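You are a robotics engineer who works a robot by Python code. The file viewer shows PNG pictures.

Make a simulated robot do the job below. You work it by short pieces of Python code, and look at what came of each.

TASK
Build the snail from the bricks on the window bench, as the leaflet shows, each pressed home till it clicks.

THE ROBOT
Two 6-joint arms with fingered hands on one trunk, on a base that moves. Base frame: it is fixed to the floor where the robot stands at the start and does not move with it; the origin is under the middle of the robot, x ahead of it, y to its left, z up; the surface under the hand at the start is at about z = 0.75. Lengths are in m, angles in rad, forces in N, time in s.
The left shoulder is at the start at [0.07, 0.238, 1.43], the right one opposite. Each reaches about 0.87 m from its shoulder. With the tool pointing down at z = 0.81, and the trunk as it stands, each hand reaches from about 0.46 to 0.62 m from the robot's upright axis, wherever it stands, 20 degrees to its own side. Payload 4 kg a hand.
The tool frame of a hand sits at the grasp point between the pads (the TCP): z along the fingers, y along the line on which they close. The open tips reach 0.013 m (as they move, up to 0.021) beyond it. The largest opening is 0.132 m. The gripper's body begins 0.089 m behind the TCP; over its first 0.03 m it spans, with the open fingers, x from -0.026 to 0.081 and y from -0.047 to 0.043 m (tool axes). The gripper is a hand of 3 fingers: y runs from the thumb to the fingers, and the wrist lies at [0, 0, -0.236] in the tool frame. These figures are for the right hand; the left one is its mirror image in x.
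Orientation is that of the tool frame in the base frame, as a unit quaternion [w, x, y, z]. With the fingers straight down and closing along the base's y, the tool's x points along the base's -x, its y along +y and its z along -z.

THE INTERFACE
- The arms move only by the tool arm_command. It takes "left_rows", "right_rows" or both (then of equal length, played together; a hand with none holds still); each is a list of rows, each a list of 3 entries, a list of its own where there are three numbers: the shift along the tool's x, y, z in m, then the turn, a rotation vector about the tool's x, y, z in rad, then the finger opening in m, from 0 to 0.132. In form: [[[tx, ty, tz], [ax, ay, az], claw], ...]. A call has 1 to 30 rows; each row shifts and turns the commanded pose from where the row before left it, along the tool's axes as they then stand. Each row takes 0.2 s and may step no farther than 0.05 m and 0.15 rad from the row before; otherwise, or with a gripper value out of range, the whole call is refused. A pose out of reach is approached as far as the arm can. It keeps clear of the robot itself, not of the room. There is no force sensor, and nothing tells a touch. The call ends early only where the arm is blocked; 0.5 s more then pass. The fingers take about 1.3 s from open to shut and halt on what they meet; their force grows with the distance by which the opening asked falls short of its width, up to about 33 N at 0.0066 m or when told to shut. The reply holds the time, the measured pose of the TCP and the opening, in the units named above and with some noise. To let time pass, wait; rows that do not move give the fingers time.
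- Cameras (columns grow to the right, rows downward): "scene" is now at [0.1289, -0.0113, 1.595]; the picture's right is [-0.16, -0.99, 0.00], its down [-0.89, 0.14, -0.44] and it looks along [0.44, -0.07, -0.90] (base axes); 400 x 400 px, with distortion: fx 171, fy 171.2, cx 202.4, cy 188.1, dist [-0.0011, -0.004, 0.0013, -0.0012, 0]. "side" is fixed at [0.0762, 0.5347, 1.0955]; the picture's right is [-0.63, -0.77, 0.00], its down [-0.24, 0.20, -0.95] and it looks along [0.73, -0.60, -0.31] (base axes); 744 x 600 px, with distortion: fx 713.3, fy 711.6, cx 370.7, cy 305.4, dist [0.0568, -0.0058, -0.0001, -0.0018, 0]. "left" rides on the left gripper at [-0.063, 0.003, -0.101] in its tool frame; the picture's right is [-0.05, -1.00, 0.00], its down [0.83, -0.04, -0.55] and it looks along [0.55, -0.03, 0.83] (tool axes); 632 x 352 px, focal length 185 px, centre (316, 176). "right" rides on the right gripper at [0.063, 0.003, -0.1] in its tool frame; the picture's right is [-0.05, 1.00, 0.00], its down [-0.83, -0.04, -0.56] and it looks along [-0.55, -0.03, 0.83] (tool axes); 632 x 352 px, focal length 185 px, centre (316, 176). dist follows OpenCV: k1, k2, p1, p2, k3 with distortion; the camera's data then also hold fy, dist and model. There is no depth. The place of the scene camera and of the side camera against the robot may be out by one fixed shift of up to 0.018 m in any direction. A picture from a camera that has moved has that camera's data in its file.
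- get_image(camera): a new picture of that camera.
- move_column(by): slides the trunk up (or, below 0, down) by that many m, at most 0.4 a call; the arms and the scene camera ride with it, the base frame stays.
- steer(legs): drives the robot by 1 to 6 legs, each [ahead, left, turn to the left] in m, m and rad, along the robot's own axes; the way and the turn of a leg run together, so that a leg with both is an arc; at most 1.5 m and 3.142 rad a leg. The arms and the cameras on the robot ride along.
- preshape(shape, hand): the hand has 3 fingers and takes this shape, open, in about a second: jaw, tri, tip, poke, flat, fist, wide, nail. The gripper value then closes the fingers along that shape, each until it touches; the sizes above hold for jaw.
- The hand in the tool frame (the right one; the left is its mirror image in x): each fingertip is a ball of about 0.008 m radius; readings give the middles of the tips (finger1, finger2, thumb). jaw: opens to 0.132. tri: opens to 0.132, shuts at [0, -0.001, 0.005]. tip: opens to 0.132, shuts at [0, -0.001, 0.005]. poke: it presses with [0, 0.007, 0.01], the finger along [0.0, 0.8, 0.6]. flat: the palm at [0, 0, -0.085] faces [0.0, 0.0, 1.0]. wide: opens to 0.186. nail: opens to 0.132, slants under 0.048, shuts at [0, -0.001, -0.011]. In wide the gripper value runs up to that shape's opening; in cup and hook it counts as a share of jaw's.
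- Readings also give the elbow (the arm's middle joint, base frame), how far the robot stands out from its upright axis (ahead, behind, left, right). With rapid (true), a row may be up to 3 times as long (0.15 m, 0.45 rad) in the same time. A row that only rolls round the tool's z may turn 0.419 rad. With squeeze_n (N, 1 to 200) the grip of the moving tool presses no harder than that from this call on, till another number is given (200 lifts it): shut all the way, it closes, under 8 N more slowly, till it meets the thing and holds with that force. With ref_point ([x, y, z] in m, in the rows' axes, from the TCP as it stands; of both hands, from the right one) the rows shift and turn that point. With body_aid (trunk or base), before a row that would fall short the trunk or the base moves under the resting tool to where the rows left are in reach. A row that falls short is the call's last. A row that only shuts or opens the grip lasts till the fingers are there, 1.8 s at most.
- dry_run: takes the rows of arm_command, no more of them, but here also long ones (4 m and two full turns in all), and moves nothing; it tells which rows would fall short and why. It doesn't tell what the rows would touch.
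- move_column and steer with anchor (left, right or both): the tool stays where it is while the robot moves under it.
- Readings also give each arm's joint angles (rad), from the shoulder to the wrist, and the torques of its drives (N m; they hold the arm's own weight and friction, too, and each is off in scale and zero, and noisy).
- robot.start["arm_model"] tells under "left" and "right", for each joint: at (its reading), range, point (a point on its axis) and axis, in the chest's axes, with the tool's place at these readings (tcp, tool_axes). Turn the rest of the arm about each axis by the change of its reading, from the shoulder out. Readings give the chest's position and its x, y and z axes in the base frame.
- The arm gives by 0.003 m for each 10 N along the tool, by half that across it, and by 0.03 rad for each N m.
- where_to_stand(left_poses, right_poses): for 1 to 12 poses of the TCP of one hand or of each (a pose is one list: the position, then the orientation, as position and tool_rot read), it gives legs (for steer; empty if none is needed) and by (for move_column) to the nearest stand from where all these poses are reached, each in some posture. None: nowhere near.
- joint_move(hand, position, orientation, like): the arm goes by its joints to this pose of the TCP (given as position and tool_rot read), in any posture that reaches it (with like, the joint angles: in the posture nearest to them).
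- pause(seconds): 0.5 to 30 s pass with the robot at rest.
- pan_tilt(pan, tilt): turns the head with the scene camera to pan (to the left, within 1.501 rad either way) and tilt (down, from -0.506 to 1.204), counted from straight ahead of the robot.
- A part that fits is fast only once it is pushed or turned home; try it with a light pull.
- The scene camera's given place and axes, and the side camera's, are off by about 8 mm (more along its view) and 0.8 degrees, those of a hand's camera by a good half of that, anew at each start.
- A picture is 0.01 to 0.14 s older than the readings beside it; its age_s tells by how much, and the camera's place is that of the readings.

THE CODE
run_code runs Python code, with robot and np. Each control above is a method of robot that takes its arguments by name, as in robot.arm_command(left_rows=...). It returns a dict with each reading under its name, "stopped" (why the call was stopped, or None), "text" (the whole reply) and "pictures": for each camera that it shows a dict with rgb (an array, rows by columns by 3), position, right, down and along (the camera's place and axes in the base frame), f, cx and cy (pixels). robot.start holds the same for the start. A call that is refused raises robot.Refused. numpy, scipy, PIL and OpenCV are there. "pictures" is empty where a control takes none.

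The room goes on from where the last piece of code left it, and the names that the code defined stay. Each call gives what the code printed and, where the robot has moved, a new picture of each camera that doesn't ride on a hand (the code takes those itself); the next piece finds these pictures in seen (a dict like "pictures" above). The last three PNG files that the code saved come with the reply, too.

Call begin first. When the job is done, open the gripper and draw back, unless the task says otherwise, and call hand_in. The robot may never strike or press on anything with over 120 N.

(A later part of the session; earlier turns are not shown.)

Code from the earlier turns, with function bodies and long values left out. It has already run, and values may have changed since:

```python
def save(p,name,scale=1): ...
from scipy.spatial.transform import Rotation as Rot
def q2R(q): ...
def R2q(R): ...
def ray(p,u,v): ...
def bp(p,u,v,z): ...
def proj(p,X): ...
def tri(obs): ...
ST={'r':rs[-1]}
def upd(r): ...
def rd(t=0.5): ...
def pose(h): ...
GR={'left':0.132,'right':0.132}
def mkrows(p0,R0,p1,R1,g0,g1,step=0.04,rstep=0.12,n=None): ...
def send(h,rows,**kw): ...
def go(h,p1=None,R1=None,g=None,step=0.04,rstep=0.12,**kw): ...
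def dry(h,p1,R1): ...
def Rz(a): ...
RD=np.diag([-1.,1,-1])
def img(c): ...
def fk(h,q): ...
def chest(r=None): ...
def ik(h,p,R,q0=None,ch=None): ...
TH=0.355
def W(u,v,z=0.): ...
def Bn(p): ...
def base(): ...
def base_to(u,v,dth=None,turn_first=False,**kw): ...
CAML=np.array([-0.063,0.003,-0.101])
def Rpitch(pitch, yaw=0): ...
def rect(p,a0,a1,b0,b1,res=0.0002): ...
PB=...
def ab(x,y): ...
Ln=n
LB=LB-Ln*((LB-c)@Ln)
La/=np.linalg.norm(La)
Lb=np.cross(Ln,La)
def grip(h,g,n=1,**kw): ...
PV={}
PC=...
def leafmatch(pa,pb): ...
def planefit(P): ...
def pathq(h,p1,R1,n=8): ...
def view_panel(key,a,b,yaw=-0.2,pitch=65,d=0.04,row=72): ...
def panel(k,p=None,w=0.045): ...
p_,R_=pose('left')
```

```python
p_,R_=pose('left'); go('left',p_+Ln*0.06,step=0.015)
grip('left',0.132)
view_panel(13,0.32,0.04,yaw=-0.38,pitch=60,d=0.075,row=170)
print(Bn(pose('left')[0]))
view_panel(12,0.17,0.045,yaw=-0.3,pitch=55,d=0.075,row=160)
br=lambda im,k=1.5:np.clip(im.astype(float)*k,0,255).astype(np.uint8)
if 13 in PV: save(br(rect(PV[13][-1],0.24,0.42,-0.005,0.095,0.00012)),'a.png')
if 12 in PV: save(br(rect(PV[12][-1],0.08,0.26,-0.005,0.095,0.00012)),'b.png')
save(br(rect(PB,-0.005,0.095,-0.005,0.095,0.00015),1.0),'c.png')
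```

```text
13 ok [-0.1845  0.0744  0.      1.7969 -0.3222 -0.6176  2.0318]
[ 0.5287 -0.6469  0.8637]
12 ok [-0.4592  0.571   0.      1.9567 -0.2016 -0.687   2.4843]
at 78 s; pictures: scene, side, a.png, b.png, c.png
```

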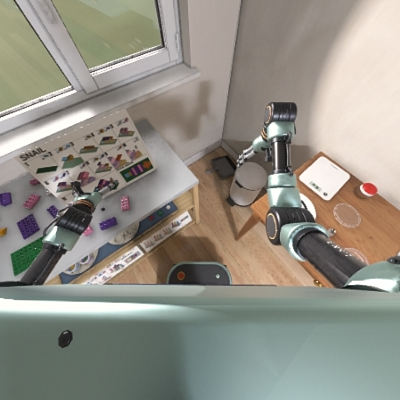

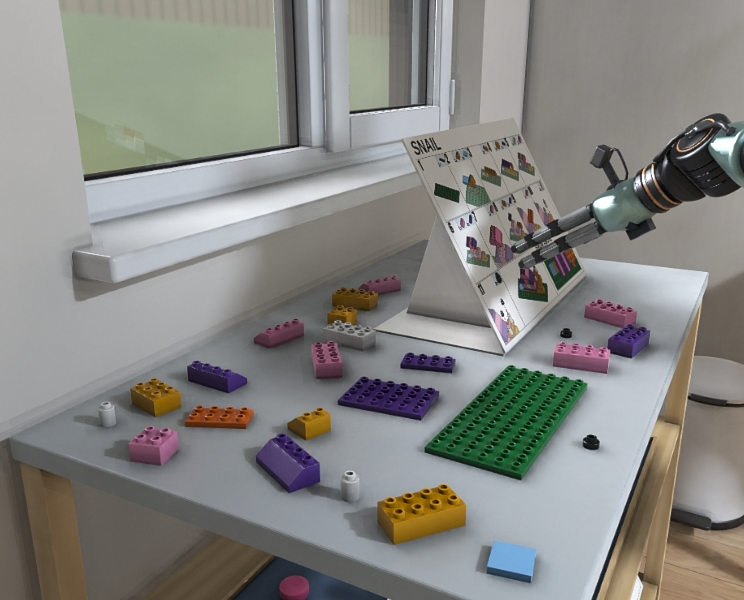

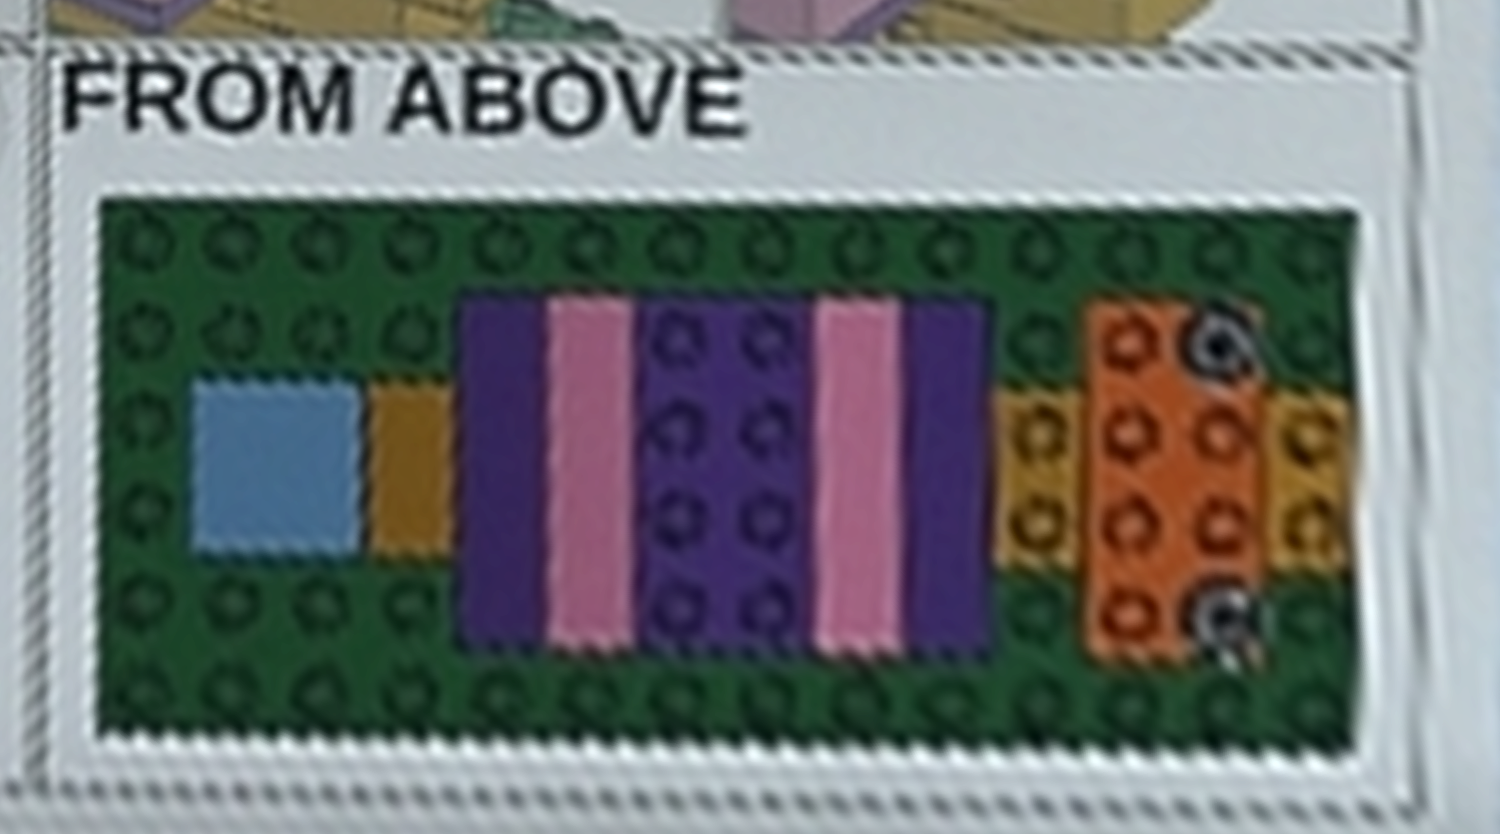

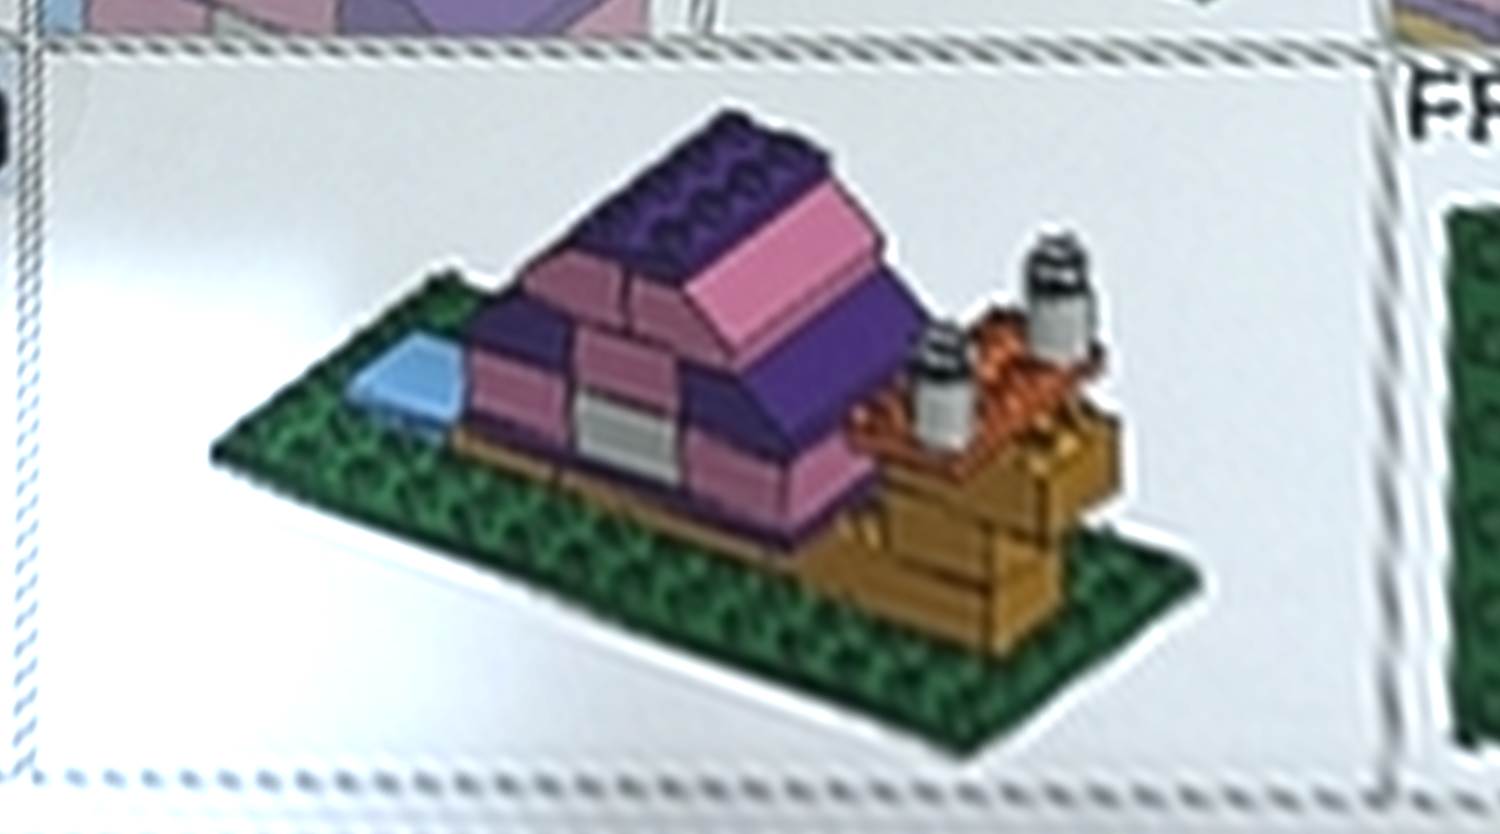

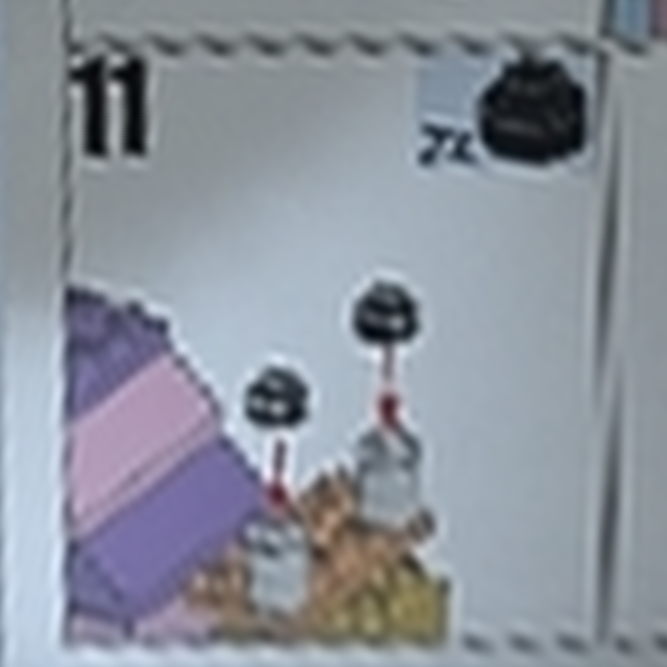

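```python
p_,R_=pose('left'); go('left',p_+Ln*0.04+np.array([0,0,0.02]),step=0.015)
upd(robot.move_column(by=0.08))
def RP(x,y,z):
    X,Y,th=ST['r']['robot x, y, heading']; return np.array([X,Y,0])+Rz(th)@np.array([x,y,z])
def Rdown(yaw=0): return Rz(TH+yaw)@RD
p1=RP(0.52,0.25,0.95); R1=Rdown(base()[2])
print(Bn(p1),pathq('left',p1,R1)[0][:,5]); t=dry('left',p1,R1); print(t)
if 'would fall' not in t:
    go('left',p1,R1,step=0.02,rstep=0.08)
print(Bn(pose('right')[0]))
```

```text
[ 0.4677 -0.6749  0.95  ] [-0.8296 -0.9708 -1.1404 -1.3179 -1.4849 -1.63   -1.7484 -1.8398 -1.905 ]
every row is in reach
left fingertips at the last pose, as now bent (base frame): [[0.703, -0.403, 0.945], [0.68, -0.397, 0.945], [0.651, -0.543, 0.946]]
go err left [-0.0034 -0.0006  0.0003] [ 0.0023  0.0017 -0.004 ]
[ 0.2165 -1.0924  0.9924]
at 84 s; pictures: scene, side
```

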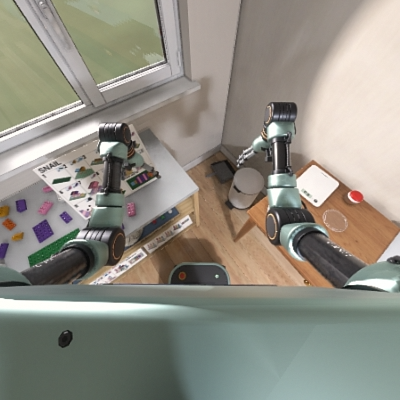

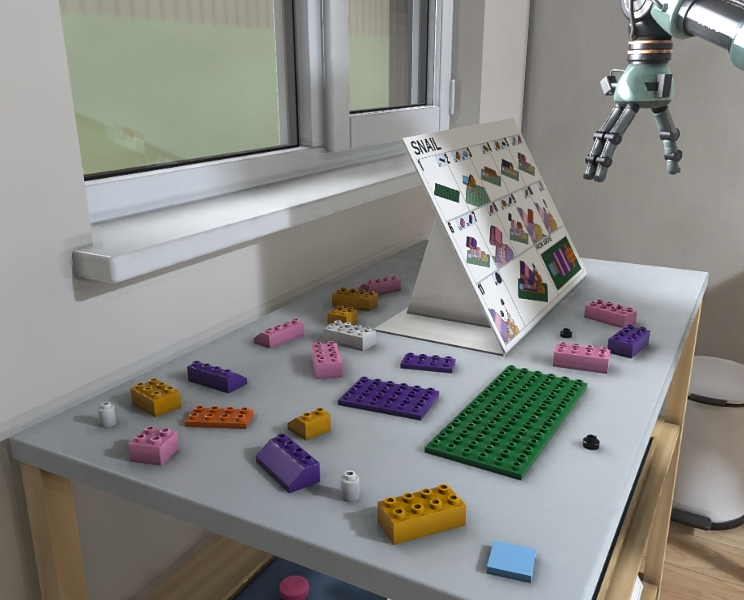

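```python
base_to(-0.10,-0.42)
base_to(-0.10,-0.42,0.0)
print(Bn(pose('left')[0]),Bn(pose('right')[0]))
p=img('left'); save(p,'a.png',2)
print(ST['r']['text'])
print(robot.dry_run(right_rows=mkrows(*pose('right'),RP(0.12,-0.36,0.68),Rdown(0),0.132,0.132,0.1,0.3))['text'])
```

```text
base [-0.1011 -0.4206 -0.625 ]
base [-0.0966 -0.4229 -0.001 ]
[ 0.4208 -0.1738  0.9512] [ 0.4626 -0.6582  0.9918]
time: 87.8
left_position: [0.455, -0.0167, 0.9512]
left_tool_rot: [0.0, -0.173, 0.985, -0.001]
left_grip_width: 0.1312
left_shape: jaw
left_fingertips: [[-0.0121, 0.0735, 0.0052], [0.0122, 0.074, 0.0051], [0.0, -0.0749, 0.0034]]
left_joint angles: [0.351, 0.028, 0.0, 1.574, 0.03, -1.922, 1.564]
left_joint torques: [13.36, -1.32, 0.29, 5.68, 0.05, 0.08, 0.03]
left_elbow: [0.1636, -0.1264, 1.1089]
right_position: [0.6625, -0.4564, 0.9918]
right_tool_rot: [-0.001, -0.176, 0.984, -0.002]
right_grip_width: 0.1319
right_shape: jaw
right_fingertips: [[0.0125, 0.0746, 0.0051], [-0.0122, 0.0738, 0.0057], [0.0003, -0.0749, 0.0042]]
right_joint angles: [0.524, 0.0, 0.0, 1.443, -0.002, -1.969, -1.571]
right_joint torques: [12.07, -0.55, -1.52, 4.49, 0.06, 0.07, 0.2]
right_elbow: [0.3802, -0.5632, 1.1358]
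trunk travel left (down, up): [-0.844, 0.096]
robot x, y, heading: [0.0564, -0.4301, 0.354]
stands out: [0.605, 0.26, 0.331, 0.323]
chest position: [0.0562, -0.4262, 1.3985]
chest axes: [[0.9378, 0.3473, -0.0028], [-0.3473, 0.9378, -0.0009], [0.0023, 0.0018, 1.0]]
head pan, tilt: [0.0, 1.098]
every row is in reach
right fingertips at the last pose, as now bent (base frame): [[0.258, -0.662, 0.675], [0.281, -0.653, 0.675], [0.321, -0.797, 0.676]]
at 88 s; pictures: scene, side, a.png
```

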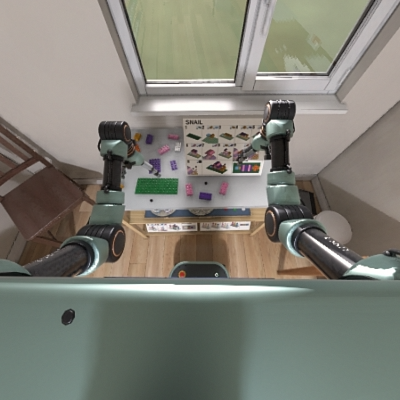

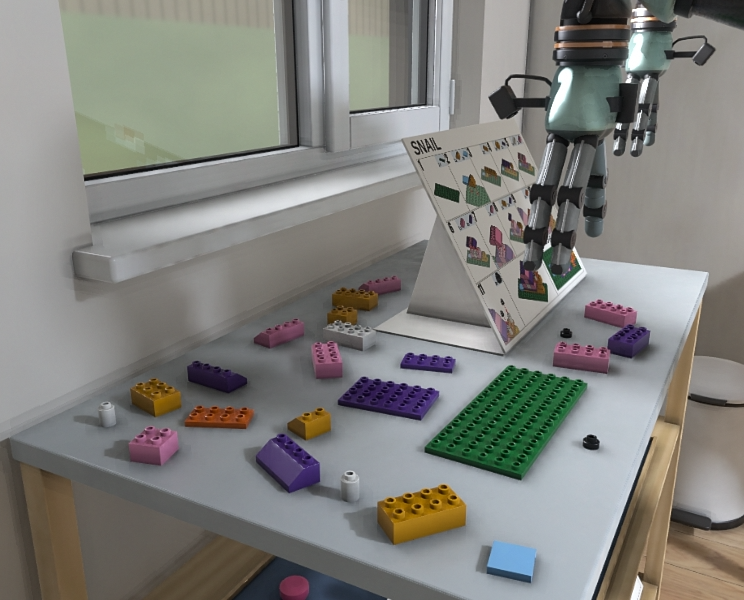

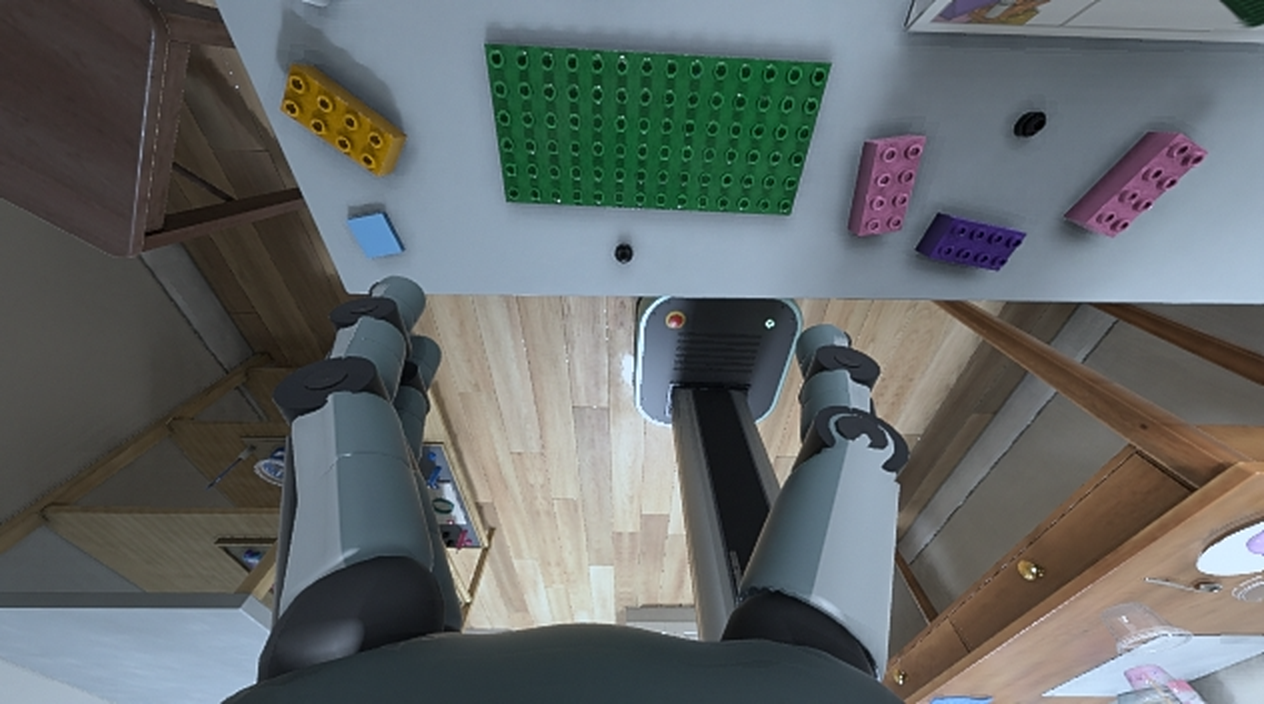

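```python
grip('right',0.02)
for tgt in [RP(0.38,-0.30,0.88),RP(0.25,-0.31,0.78),RP(0.10,-0.31,0.72)]:
    t=dry('right',tgt,Rdown(0)); print(t.split('\n')[0])
    if 'would fall' in t: break
    go('right',tgt,Rdown(0),step=0.03)
print(ST['r']['stands out'],ST['r']['right_joint angles'],Bn(ST['r']['right_elbow']))
```

```text
every row is in reach
every row is in reach
every row is in reach
go err right [ 0.002  -0.0003 -0.0036] [ 0.0004 -0.002  -0.0033]
[0.605, 0.26, 0.33, 0.378] [-0.813, 0.26, 0.0, 1.754, 0.22, -0.93, -1.511] [-0.2341 -0.7385  1.1614]
at 97 s; pictures: scene, side
```

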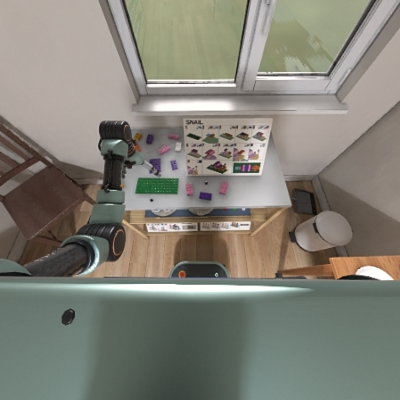

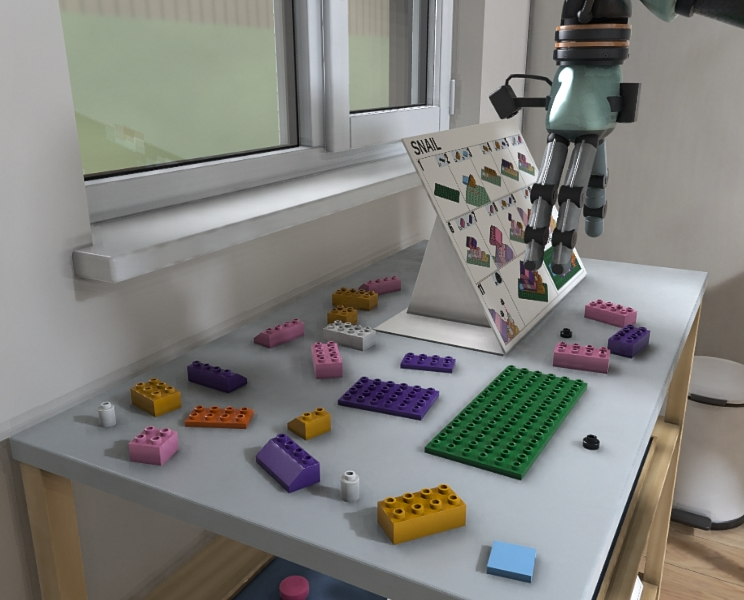

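```python
base_to(-0.035,-0.42,0.0)
def yaw_of(R): 
    x=-R[:,0]; return np.arctan2(x[1],x[0])-TH
def cur_yaw(h='left'):
    # unwrapped tool yaw against the bench, from the wrist roll
    y=yaw_of(pose(h)[1]); g=ST['r'][h+'_joint angles'][6]-1.57+base()[2]
    return y+2*np.pi*np.round((g-y)/(2*np.pi))
def goy(p1,yaw,g=None,step=0.03,tilt=None,check=True,**kw):
    h='left'; p0,R0=pose(h); y0=cur_yaw(); p1=np.array(p1,float)
    T0=Rot.from_matrix(R0@Rdown(y0).T).as_rotvec(); T1=np.zeros(3) if tilt is None else np.array(tilt)
    n=max(1,int(np.ceil(np.linalg.norm(p1-p0)/step)),int(np.ceil((abs(yaw-y0)+np.linalg.norm(T1-T0))/0.13)))
    g=GR[h] if g is None else g
    rows=[];pp,Rp=p0,R0
    for i in range(1,n+1):
        s=i/n; pn=p0+(p1-p0)*s; Rn=Rot.from_rotvec(T0+(T1-T0)*s).as_matrix()@Rdown(y0+(yaw-y0)*s)
        rows.append([list(map(float,Rp.T@(pn-pp))),list(map(float,Rot.from_matrix(Rp.T@Rn).as_rotvec())),float(g)]); pp,Rp=pn,Rn
    if check:
        t=robot.dry_run(left_rows=rows[:30])['text']
        if 'would fall' in t: raise RuntimeError(t.split('\n')[0])
    r=send(h,rows,**kw)
    p,R=pose(h); e=p-p1; er=Rot.from_matrix(R@Rn.T).as_rotvec()
    if np.linalg.norm(e)>0.004 or np.linalg.norm(er)>0.02: print('goy err',e,er)
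    return r
def shot(c='left',wait=0.5):
    r=rd(wait); p=img(c); p['r']=r; return p
CAL=[]
def calshot(u,v,z,yaw,tilt=None):
    try:
        goy(W(u,v,z),yaw,tilt=tilt); CAL.append(shot())
    except RuntimeError as e: print((u,v,z,yaw),e)
calshot(0.47,-0.19,0.88,0)
calshot(0.47,-0.19,0.83,0)
calshot(0.45,-0.19,0.795,0)
calshot(0.47,-0.14,0.81,0.6)
calshot(0.47,-0.19,0.82,1.2)
calshot(0.47,-0.19,0.81,-0.8)
calshot(0.47,-0.17,0.80,-1.57)
save(CAL[2],'a.png',2.5); save(CAL[-1],'b.png',2)
```

```text
base [-0.0387 -0.4171 -0.001 ]
at 112 s; pictures: scene, side, a.png, b.png
```

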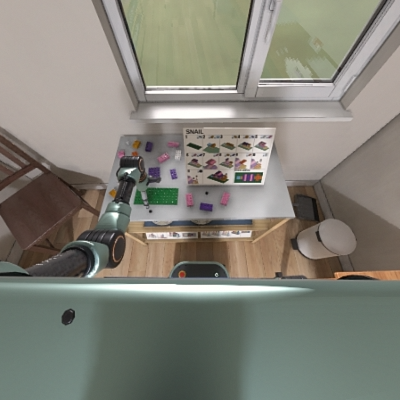

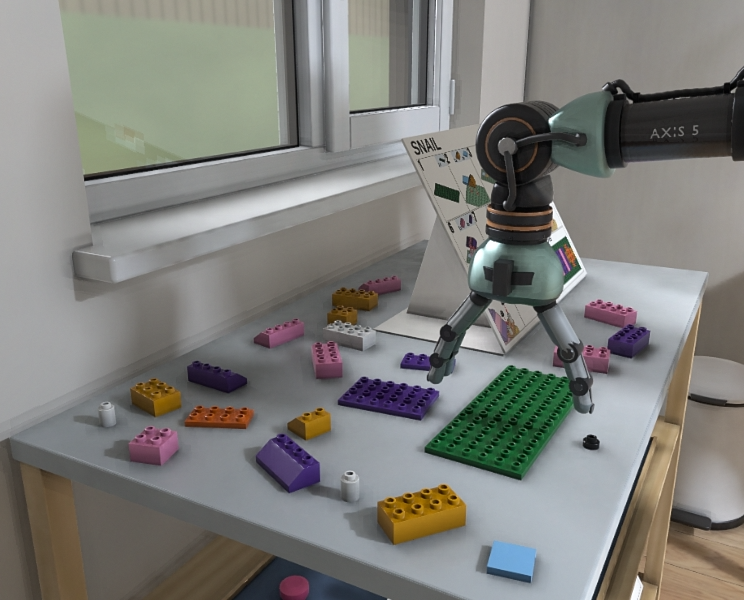

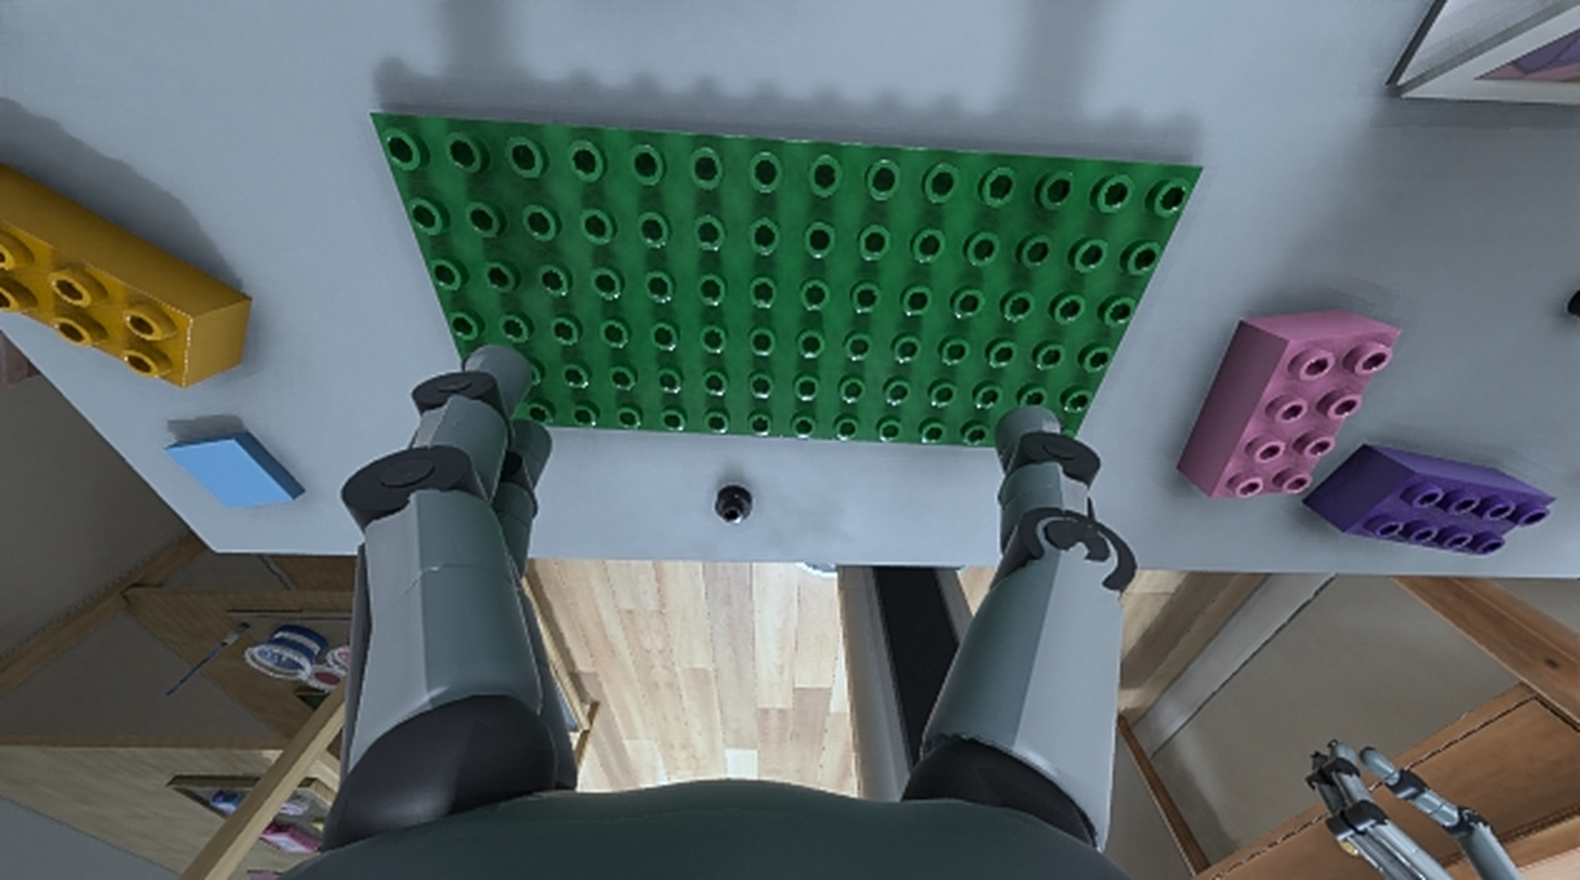

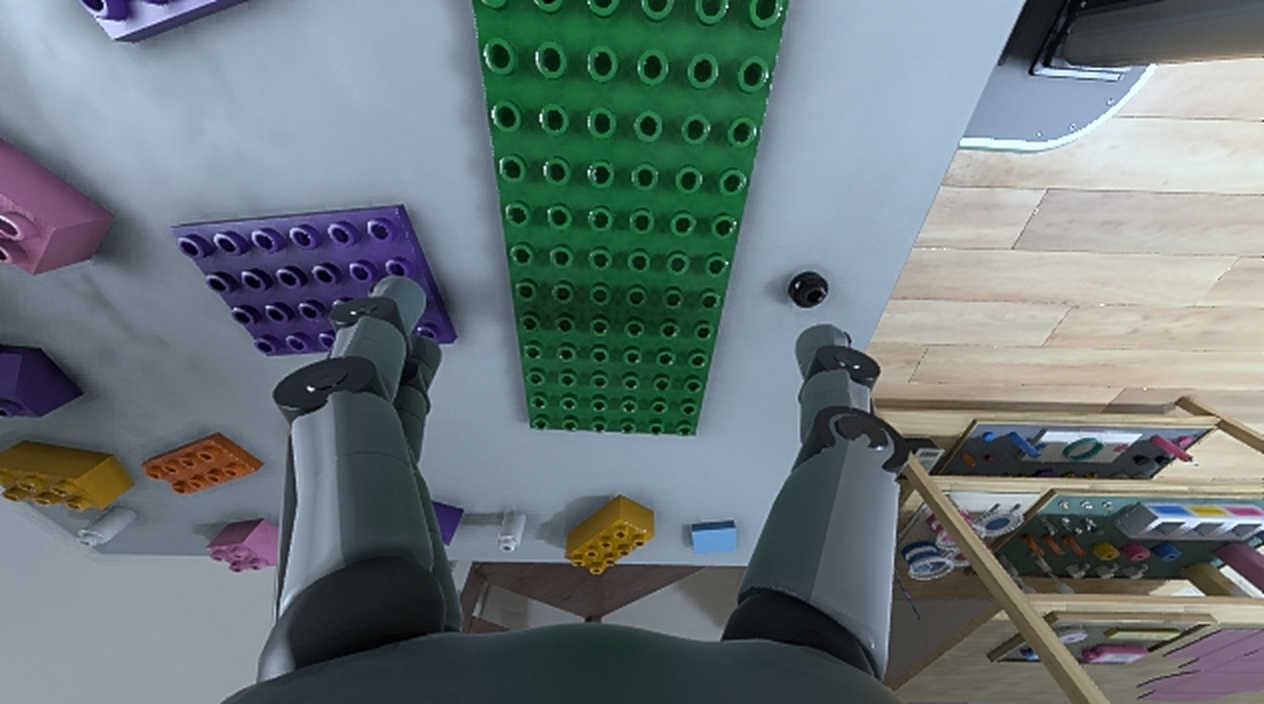

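```python
calshot(0.47,-0.19,0.85,-1.57)
calshot(0.48,-0.19,0.81,-2.3)
calshot(0.49,-0.19,0.80,-3.14)
calshot(0.50,-0.16,0.92,-3.14)
calshot(0.48,-0.16,0.82,-3.9)
calshot(0.48,-0.19,0.84,-3.14,tilt=W(0,0.25,0))
calshot(0.48,-0.19,0.84,-3.14,tilt=W(0,-0.3,0))
calshot(0.48,-0.19,0.84,-3.14,tilt=W(0.25,0,0))
calshot(0.48,-0.22,0.84,-3.14,tilt=W(-0.25,0,0))
calshot(0.54,-0.16,0.93,-3.14)
print(len(CAL))
save(CAL[-1]['rgb'][::-1,::-1],'a.png',2.5); save(CAL[9]['rgb'][60:260,200:440],'b.png',5)
```

```text
17
at 132 s; pictures: scene, side, a.png, b.png
```

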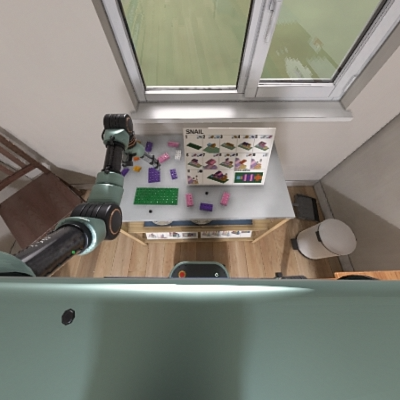

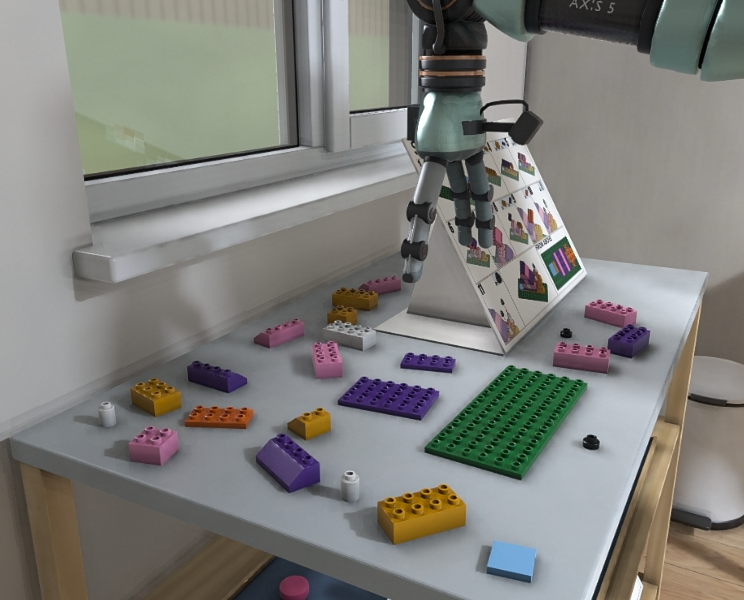

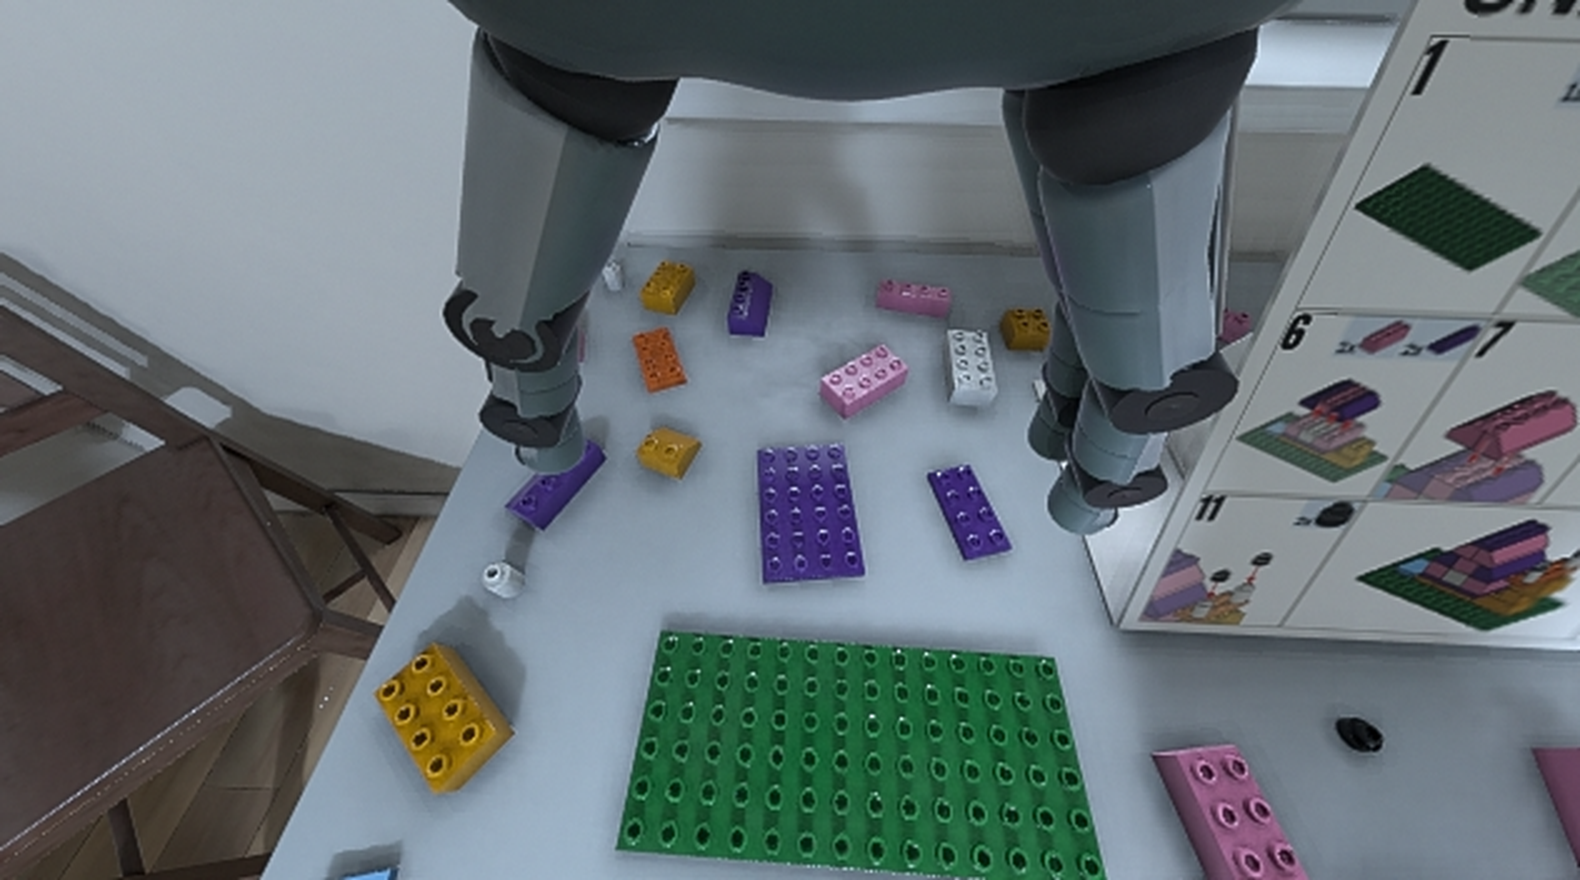

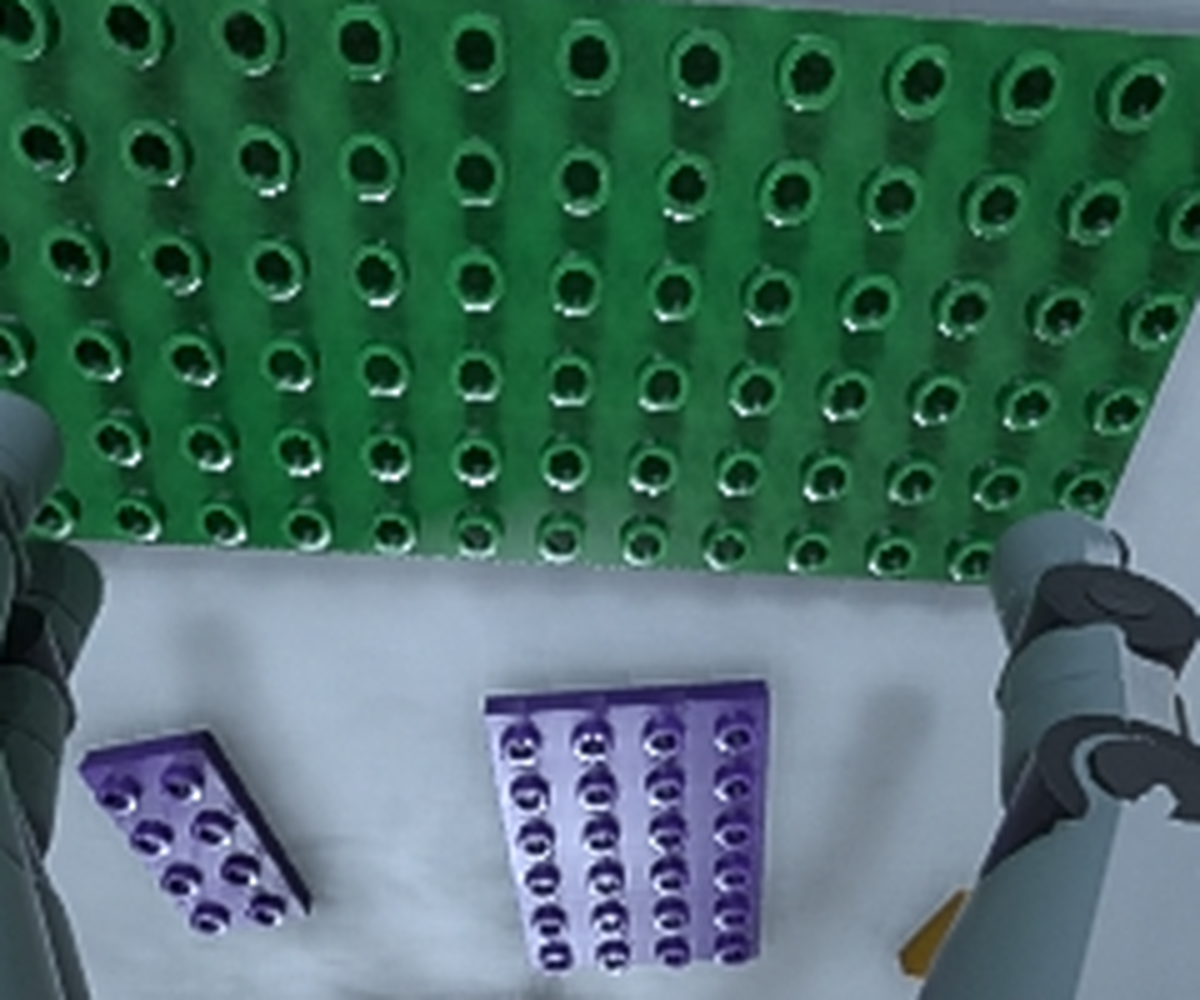

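```python
goy(W(0.47,-0.19,0.86),-3.14)
FING={}
for sh in ['tri','tip','nail','jaw']:
    upd(robot.preshape(shape=sh,hand='left')); GR['left']=0.132
    for g in [0.09,0.064,0.048,0.032,0.016,0.0]:
        grip('left',g); p=shot(wait=0.5); FING[sh,g]=p
        print(sh,g,p['r']['left_grip_width'],p['r']['left_fingertips'])
save(np.vstack([np.hstack([FING[sh,g]['rgb'][90:290,170:470] for g in [0.064,0.032,0.016]]) for sh in ['jaw','tri','tip','nail']]),'a.png',1.6)
```

```text
tri 0.09 0.0894 [[-0.0117, 0.0527, 0.0055], [0.0118, 0.0521, 0.0053], [-0.0001, -0.0545, 0.0052]]
tri 0.064 0.0641 [[-0.0123, 0.0402, 0.006], [0.0122, 0.0398, 0.0051], [-0.0001, -0.0412, 0.0044]]
tri 0.048 0.0478 [[-0.0114, 0.0324, 0.0051], [0.0117, 0.0322, 0.0058], [-0.0004, -0.0336, 0.0045]]
tri 0.032 0.0317 [[-0.0124, 0.0222, 0.0052], [0.0123, 0.0225, 0.0056], [-0.0003, -0.0251, 0.0039]]
tri 0.016 0.0161 [[-0.0123, 0.0154, 0.0047], [0.0119, 0.0155, 0.0042], [0.0006, -0.0165, 0.0039]]
tri 0.0 0.0 [[-0.0116, -0.0008, 0.002], [0.0118, -0.0014, 0.0019], [-0.0002, 0.0035, 0.0001]]
tip 0.09 0.0868 [[-0.0123, 0.0527, 0.0053], [0.0121, 0.0529, 0.0051], [-0.0001, -0.054, 0.0033]]
tip 0.064 0.0634 [[-0.0125, 0.0385, 0.0054], [0.0112, 0.0392, 0.006], [0.0004, -0.0411, 0.0036]]
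tip 0.048 0.0488 [[-0.0119, 0.0318, 0.0049], [0.0124, 0.0323, 0.0051], [0.0, -0.0327, 0.0033]]
tip 0.032 0.0318 [[-0.0124, 0.0241, 0.0051], [0.0121, 0.0237, 0.0044], [0.0006, -0.0244, 0.0041]]
tip 0.016 0.0153 [[-0.0119, 0.0158, 0.0056], [0.0122, 0.0156, 0.0054], [-0.0001, -0.0167, 0.0042]]
tip 0.0 0.0002 [[-0.0126, -0.0009, 0.0021], [0.012, -0.0007, 0.0021], [0.0003, 0.0002, -0.0005]]
nail 0.09 0.0892 [[-0.0122, 0.0525, 0.0058], [0.0123, 0.0531, 0.0061], [-0.0007, -0.0541, 0.0038]]
nail 0.064 0.0642 [[-0.012, 0.0407, -0.0004], [0.0116, 0.0398, -0.0009], [0.0003, -0.041, -0.0008]]
nail 0.048 0.0487 [[-0.0125, 0.0314, -0.0101], [0.0123, 0.0327, -0.0112], [0.0002, -0.0323, -0.0122]]
nail 0.032 0.03 [[-0.0118, 0.0246, -0.0112], [0.0116, 0.0233, -0.0111], [-0.0003, -0.0251, -0.0113]]
nail 0.016 0.0148 [[-0.0117, 0.0162, -0.0113], [0.0125, 0.0161, -0.0098], [-0.0002, -0.0165, -0.0115]]
nail 0.0 0.0 [[-0.0118, 0.0012, -0.0113], [0.0125, 0.0013, -0.0119], [-0.0002, -0.0037, -0.0137]]
jaw 0.09 0.0861 [[-0.0114, 0.0528, 0.0054], [0.0126, 0.0527, 0.0053], [0.0002, -0.0542, 0.0036]]
jaw 0.064 0.0642 [[-0.0128, 0.0401, 0.0051], [0.0123, 0.0398, 0.005], [-0.0008, -0.0413, 0.0038]]
jaw 0.048 0.0482 [[-0.0121, 0.0318, 0.0048], [0.012, 0.0322, 0.0049], [0.0002, -0.0331, 0.0037]]
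jaw 0.032 0.0306 [[-0.0119, 0.024, 0.0047], [0.0125, 0.0229, 0.0048], [-0.0004, -0.0252, 0.0042]]
jaw 0.016 0.0151 [[-0.0119, 0.0162, 0.0056], [0.0119, 0.0162, 0.0044], [-0.0002, -0.0171, 0.0036]]
jaw 0.0 0.0 [[-0.0122, -0.0019, 0.0022], [0.0119, -0.0021, 0.0022], [-0.0004, 0.0026, -0.0006]]
at 180 s; pictures: scene, side, a.png
```

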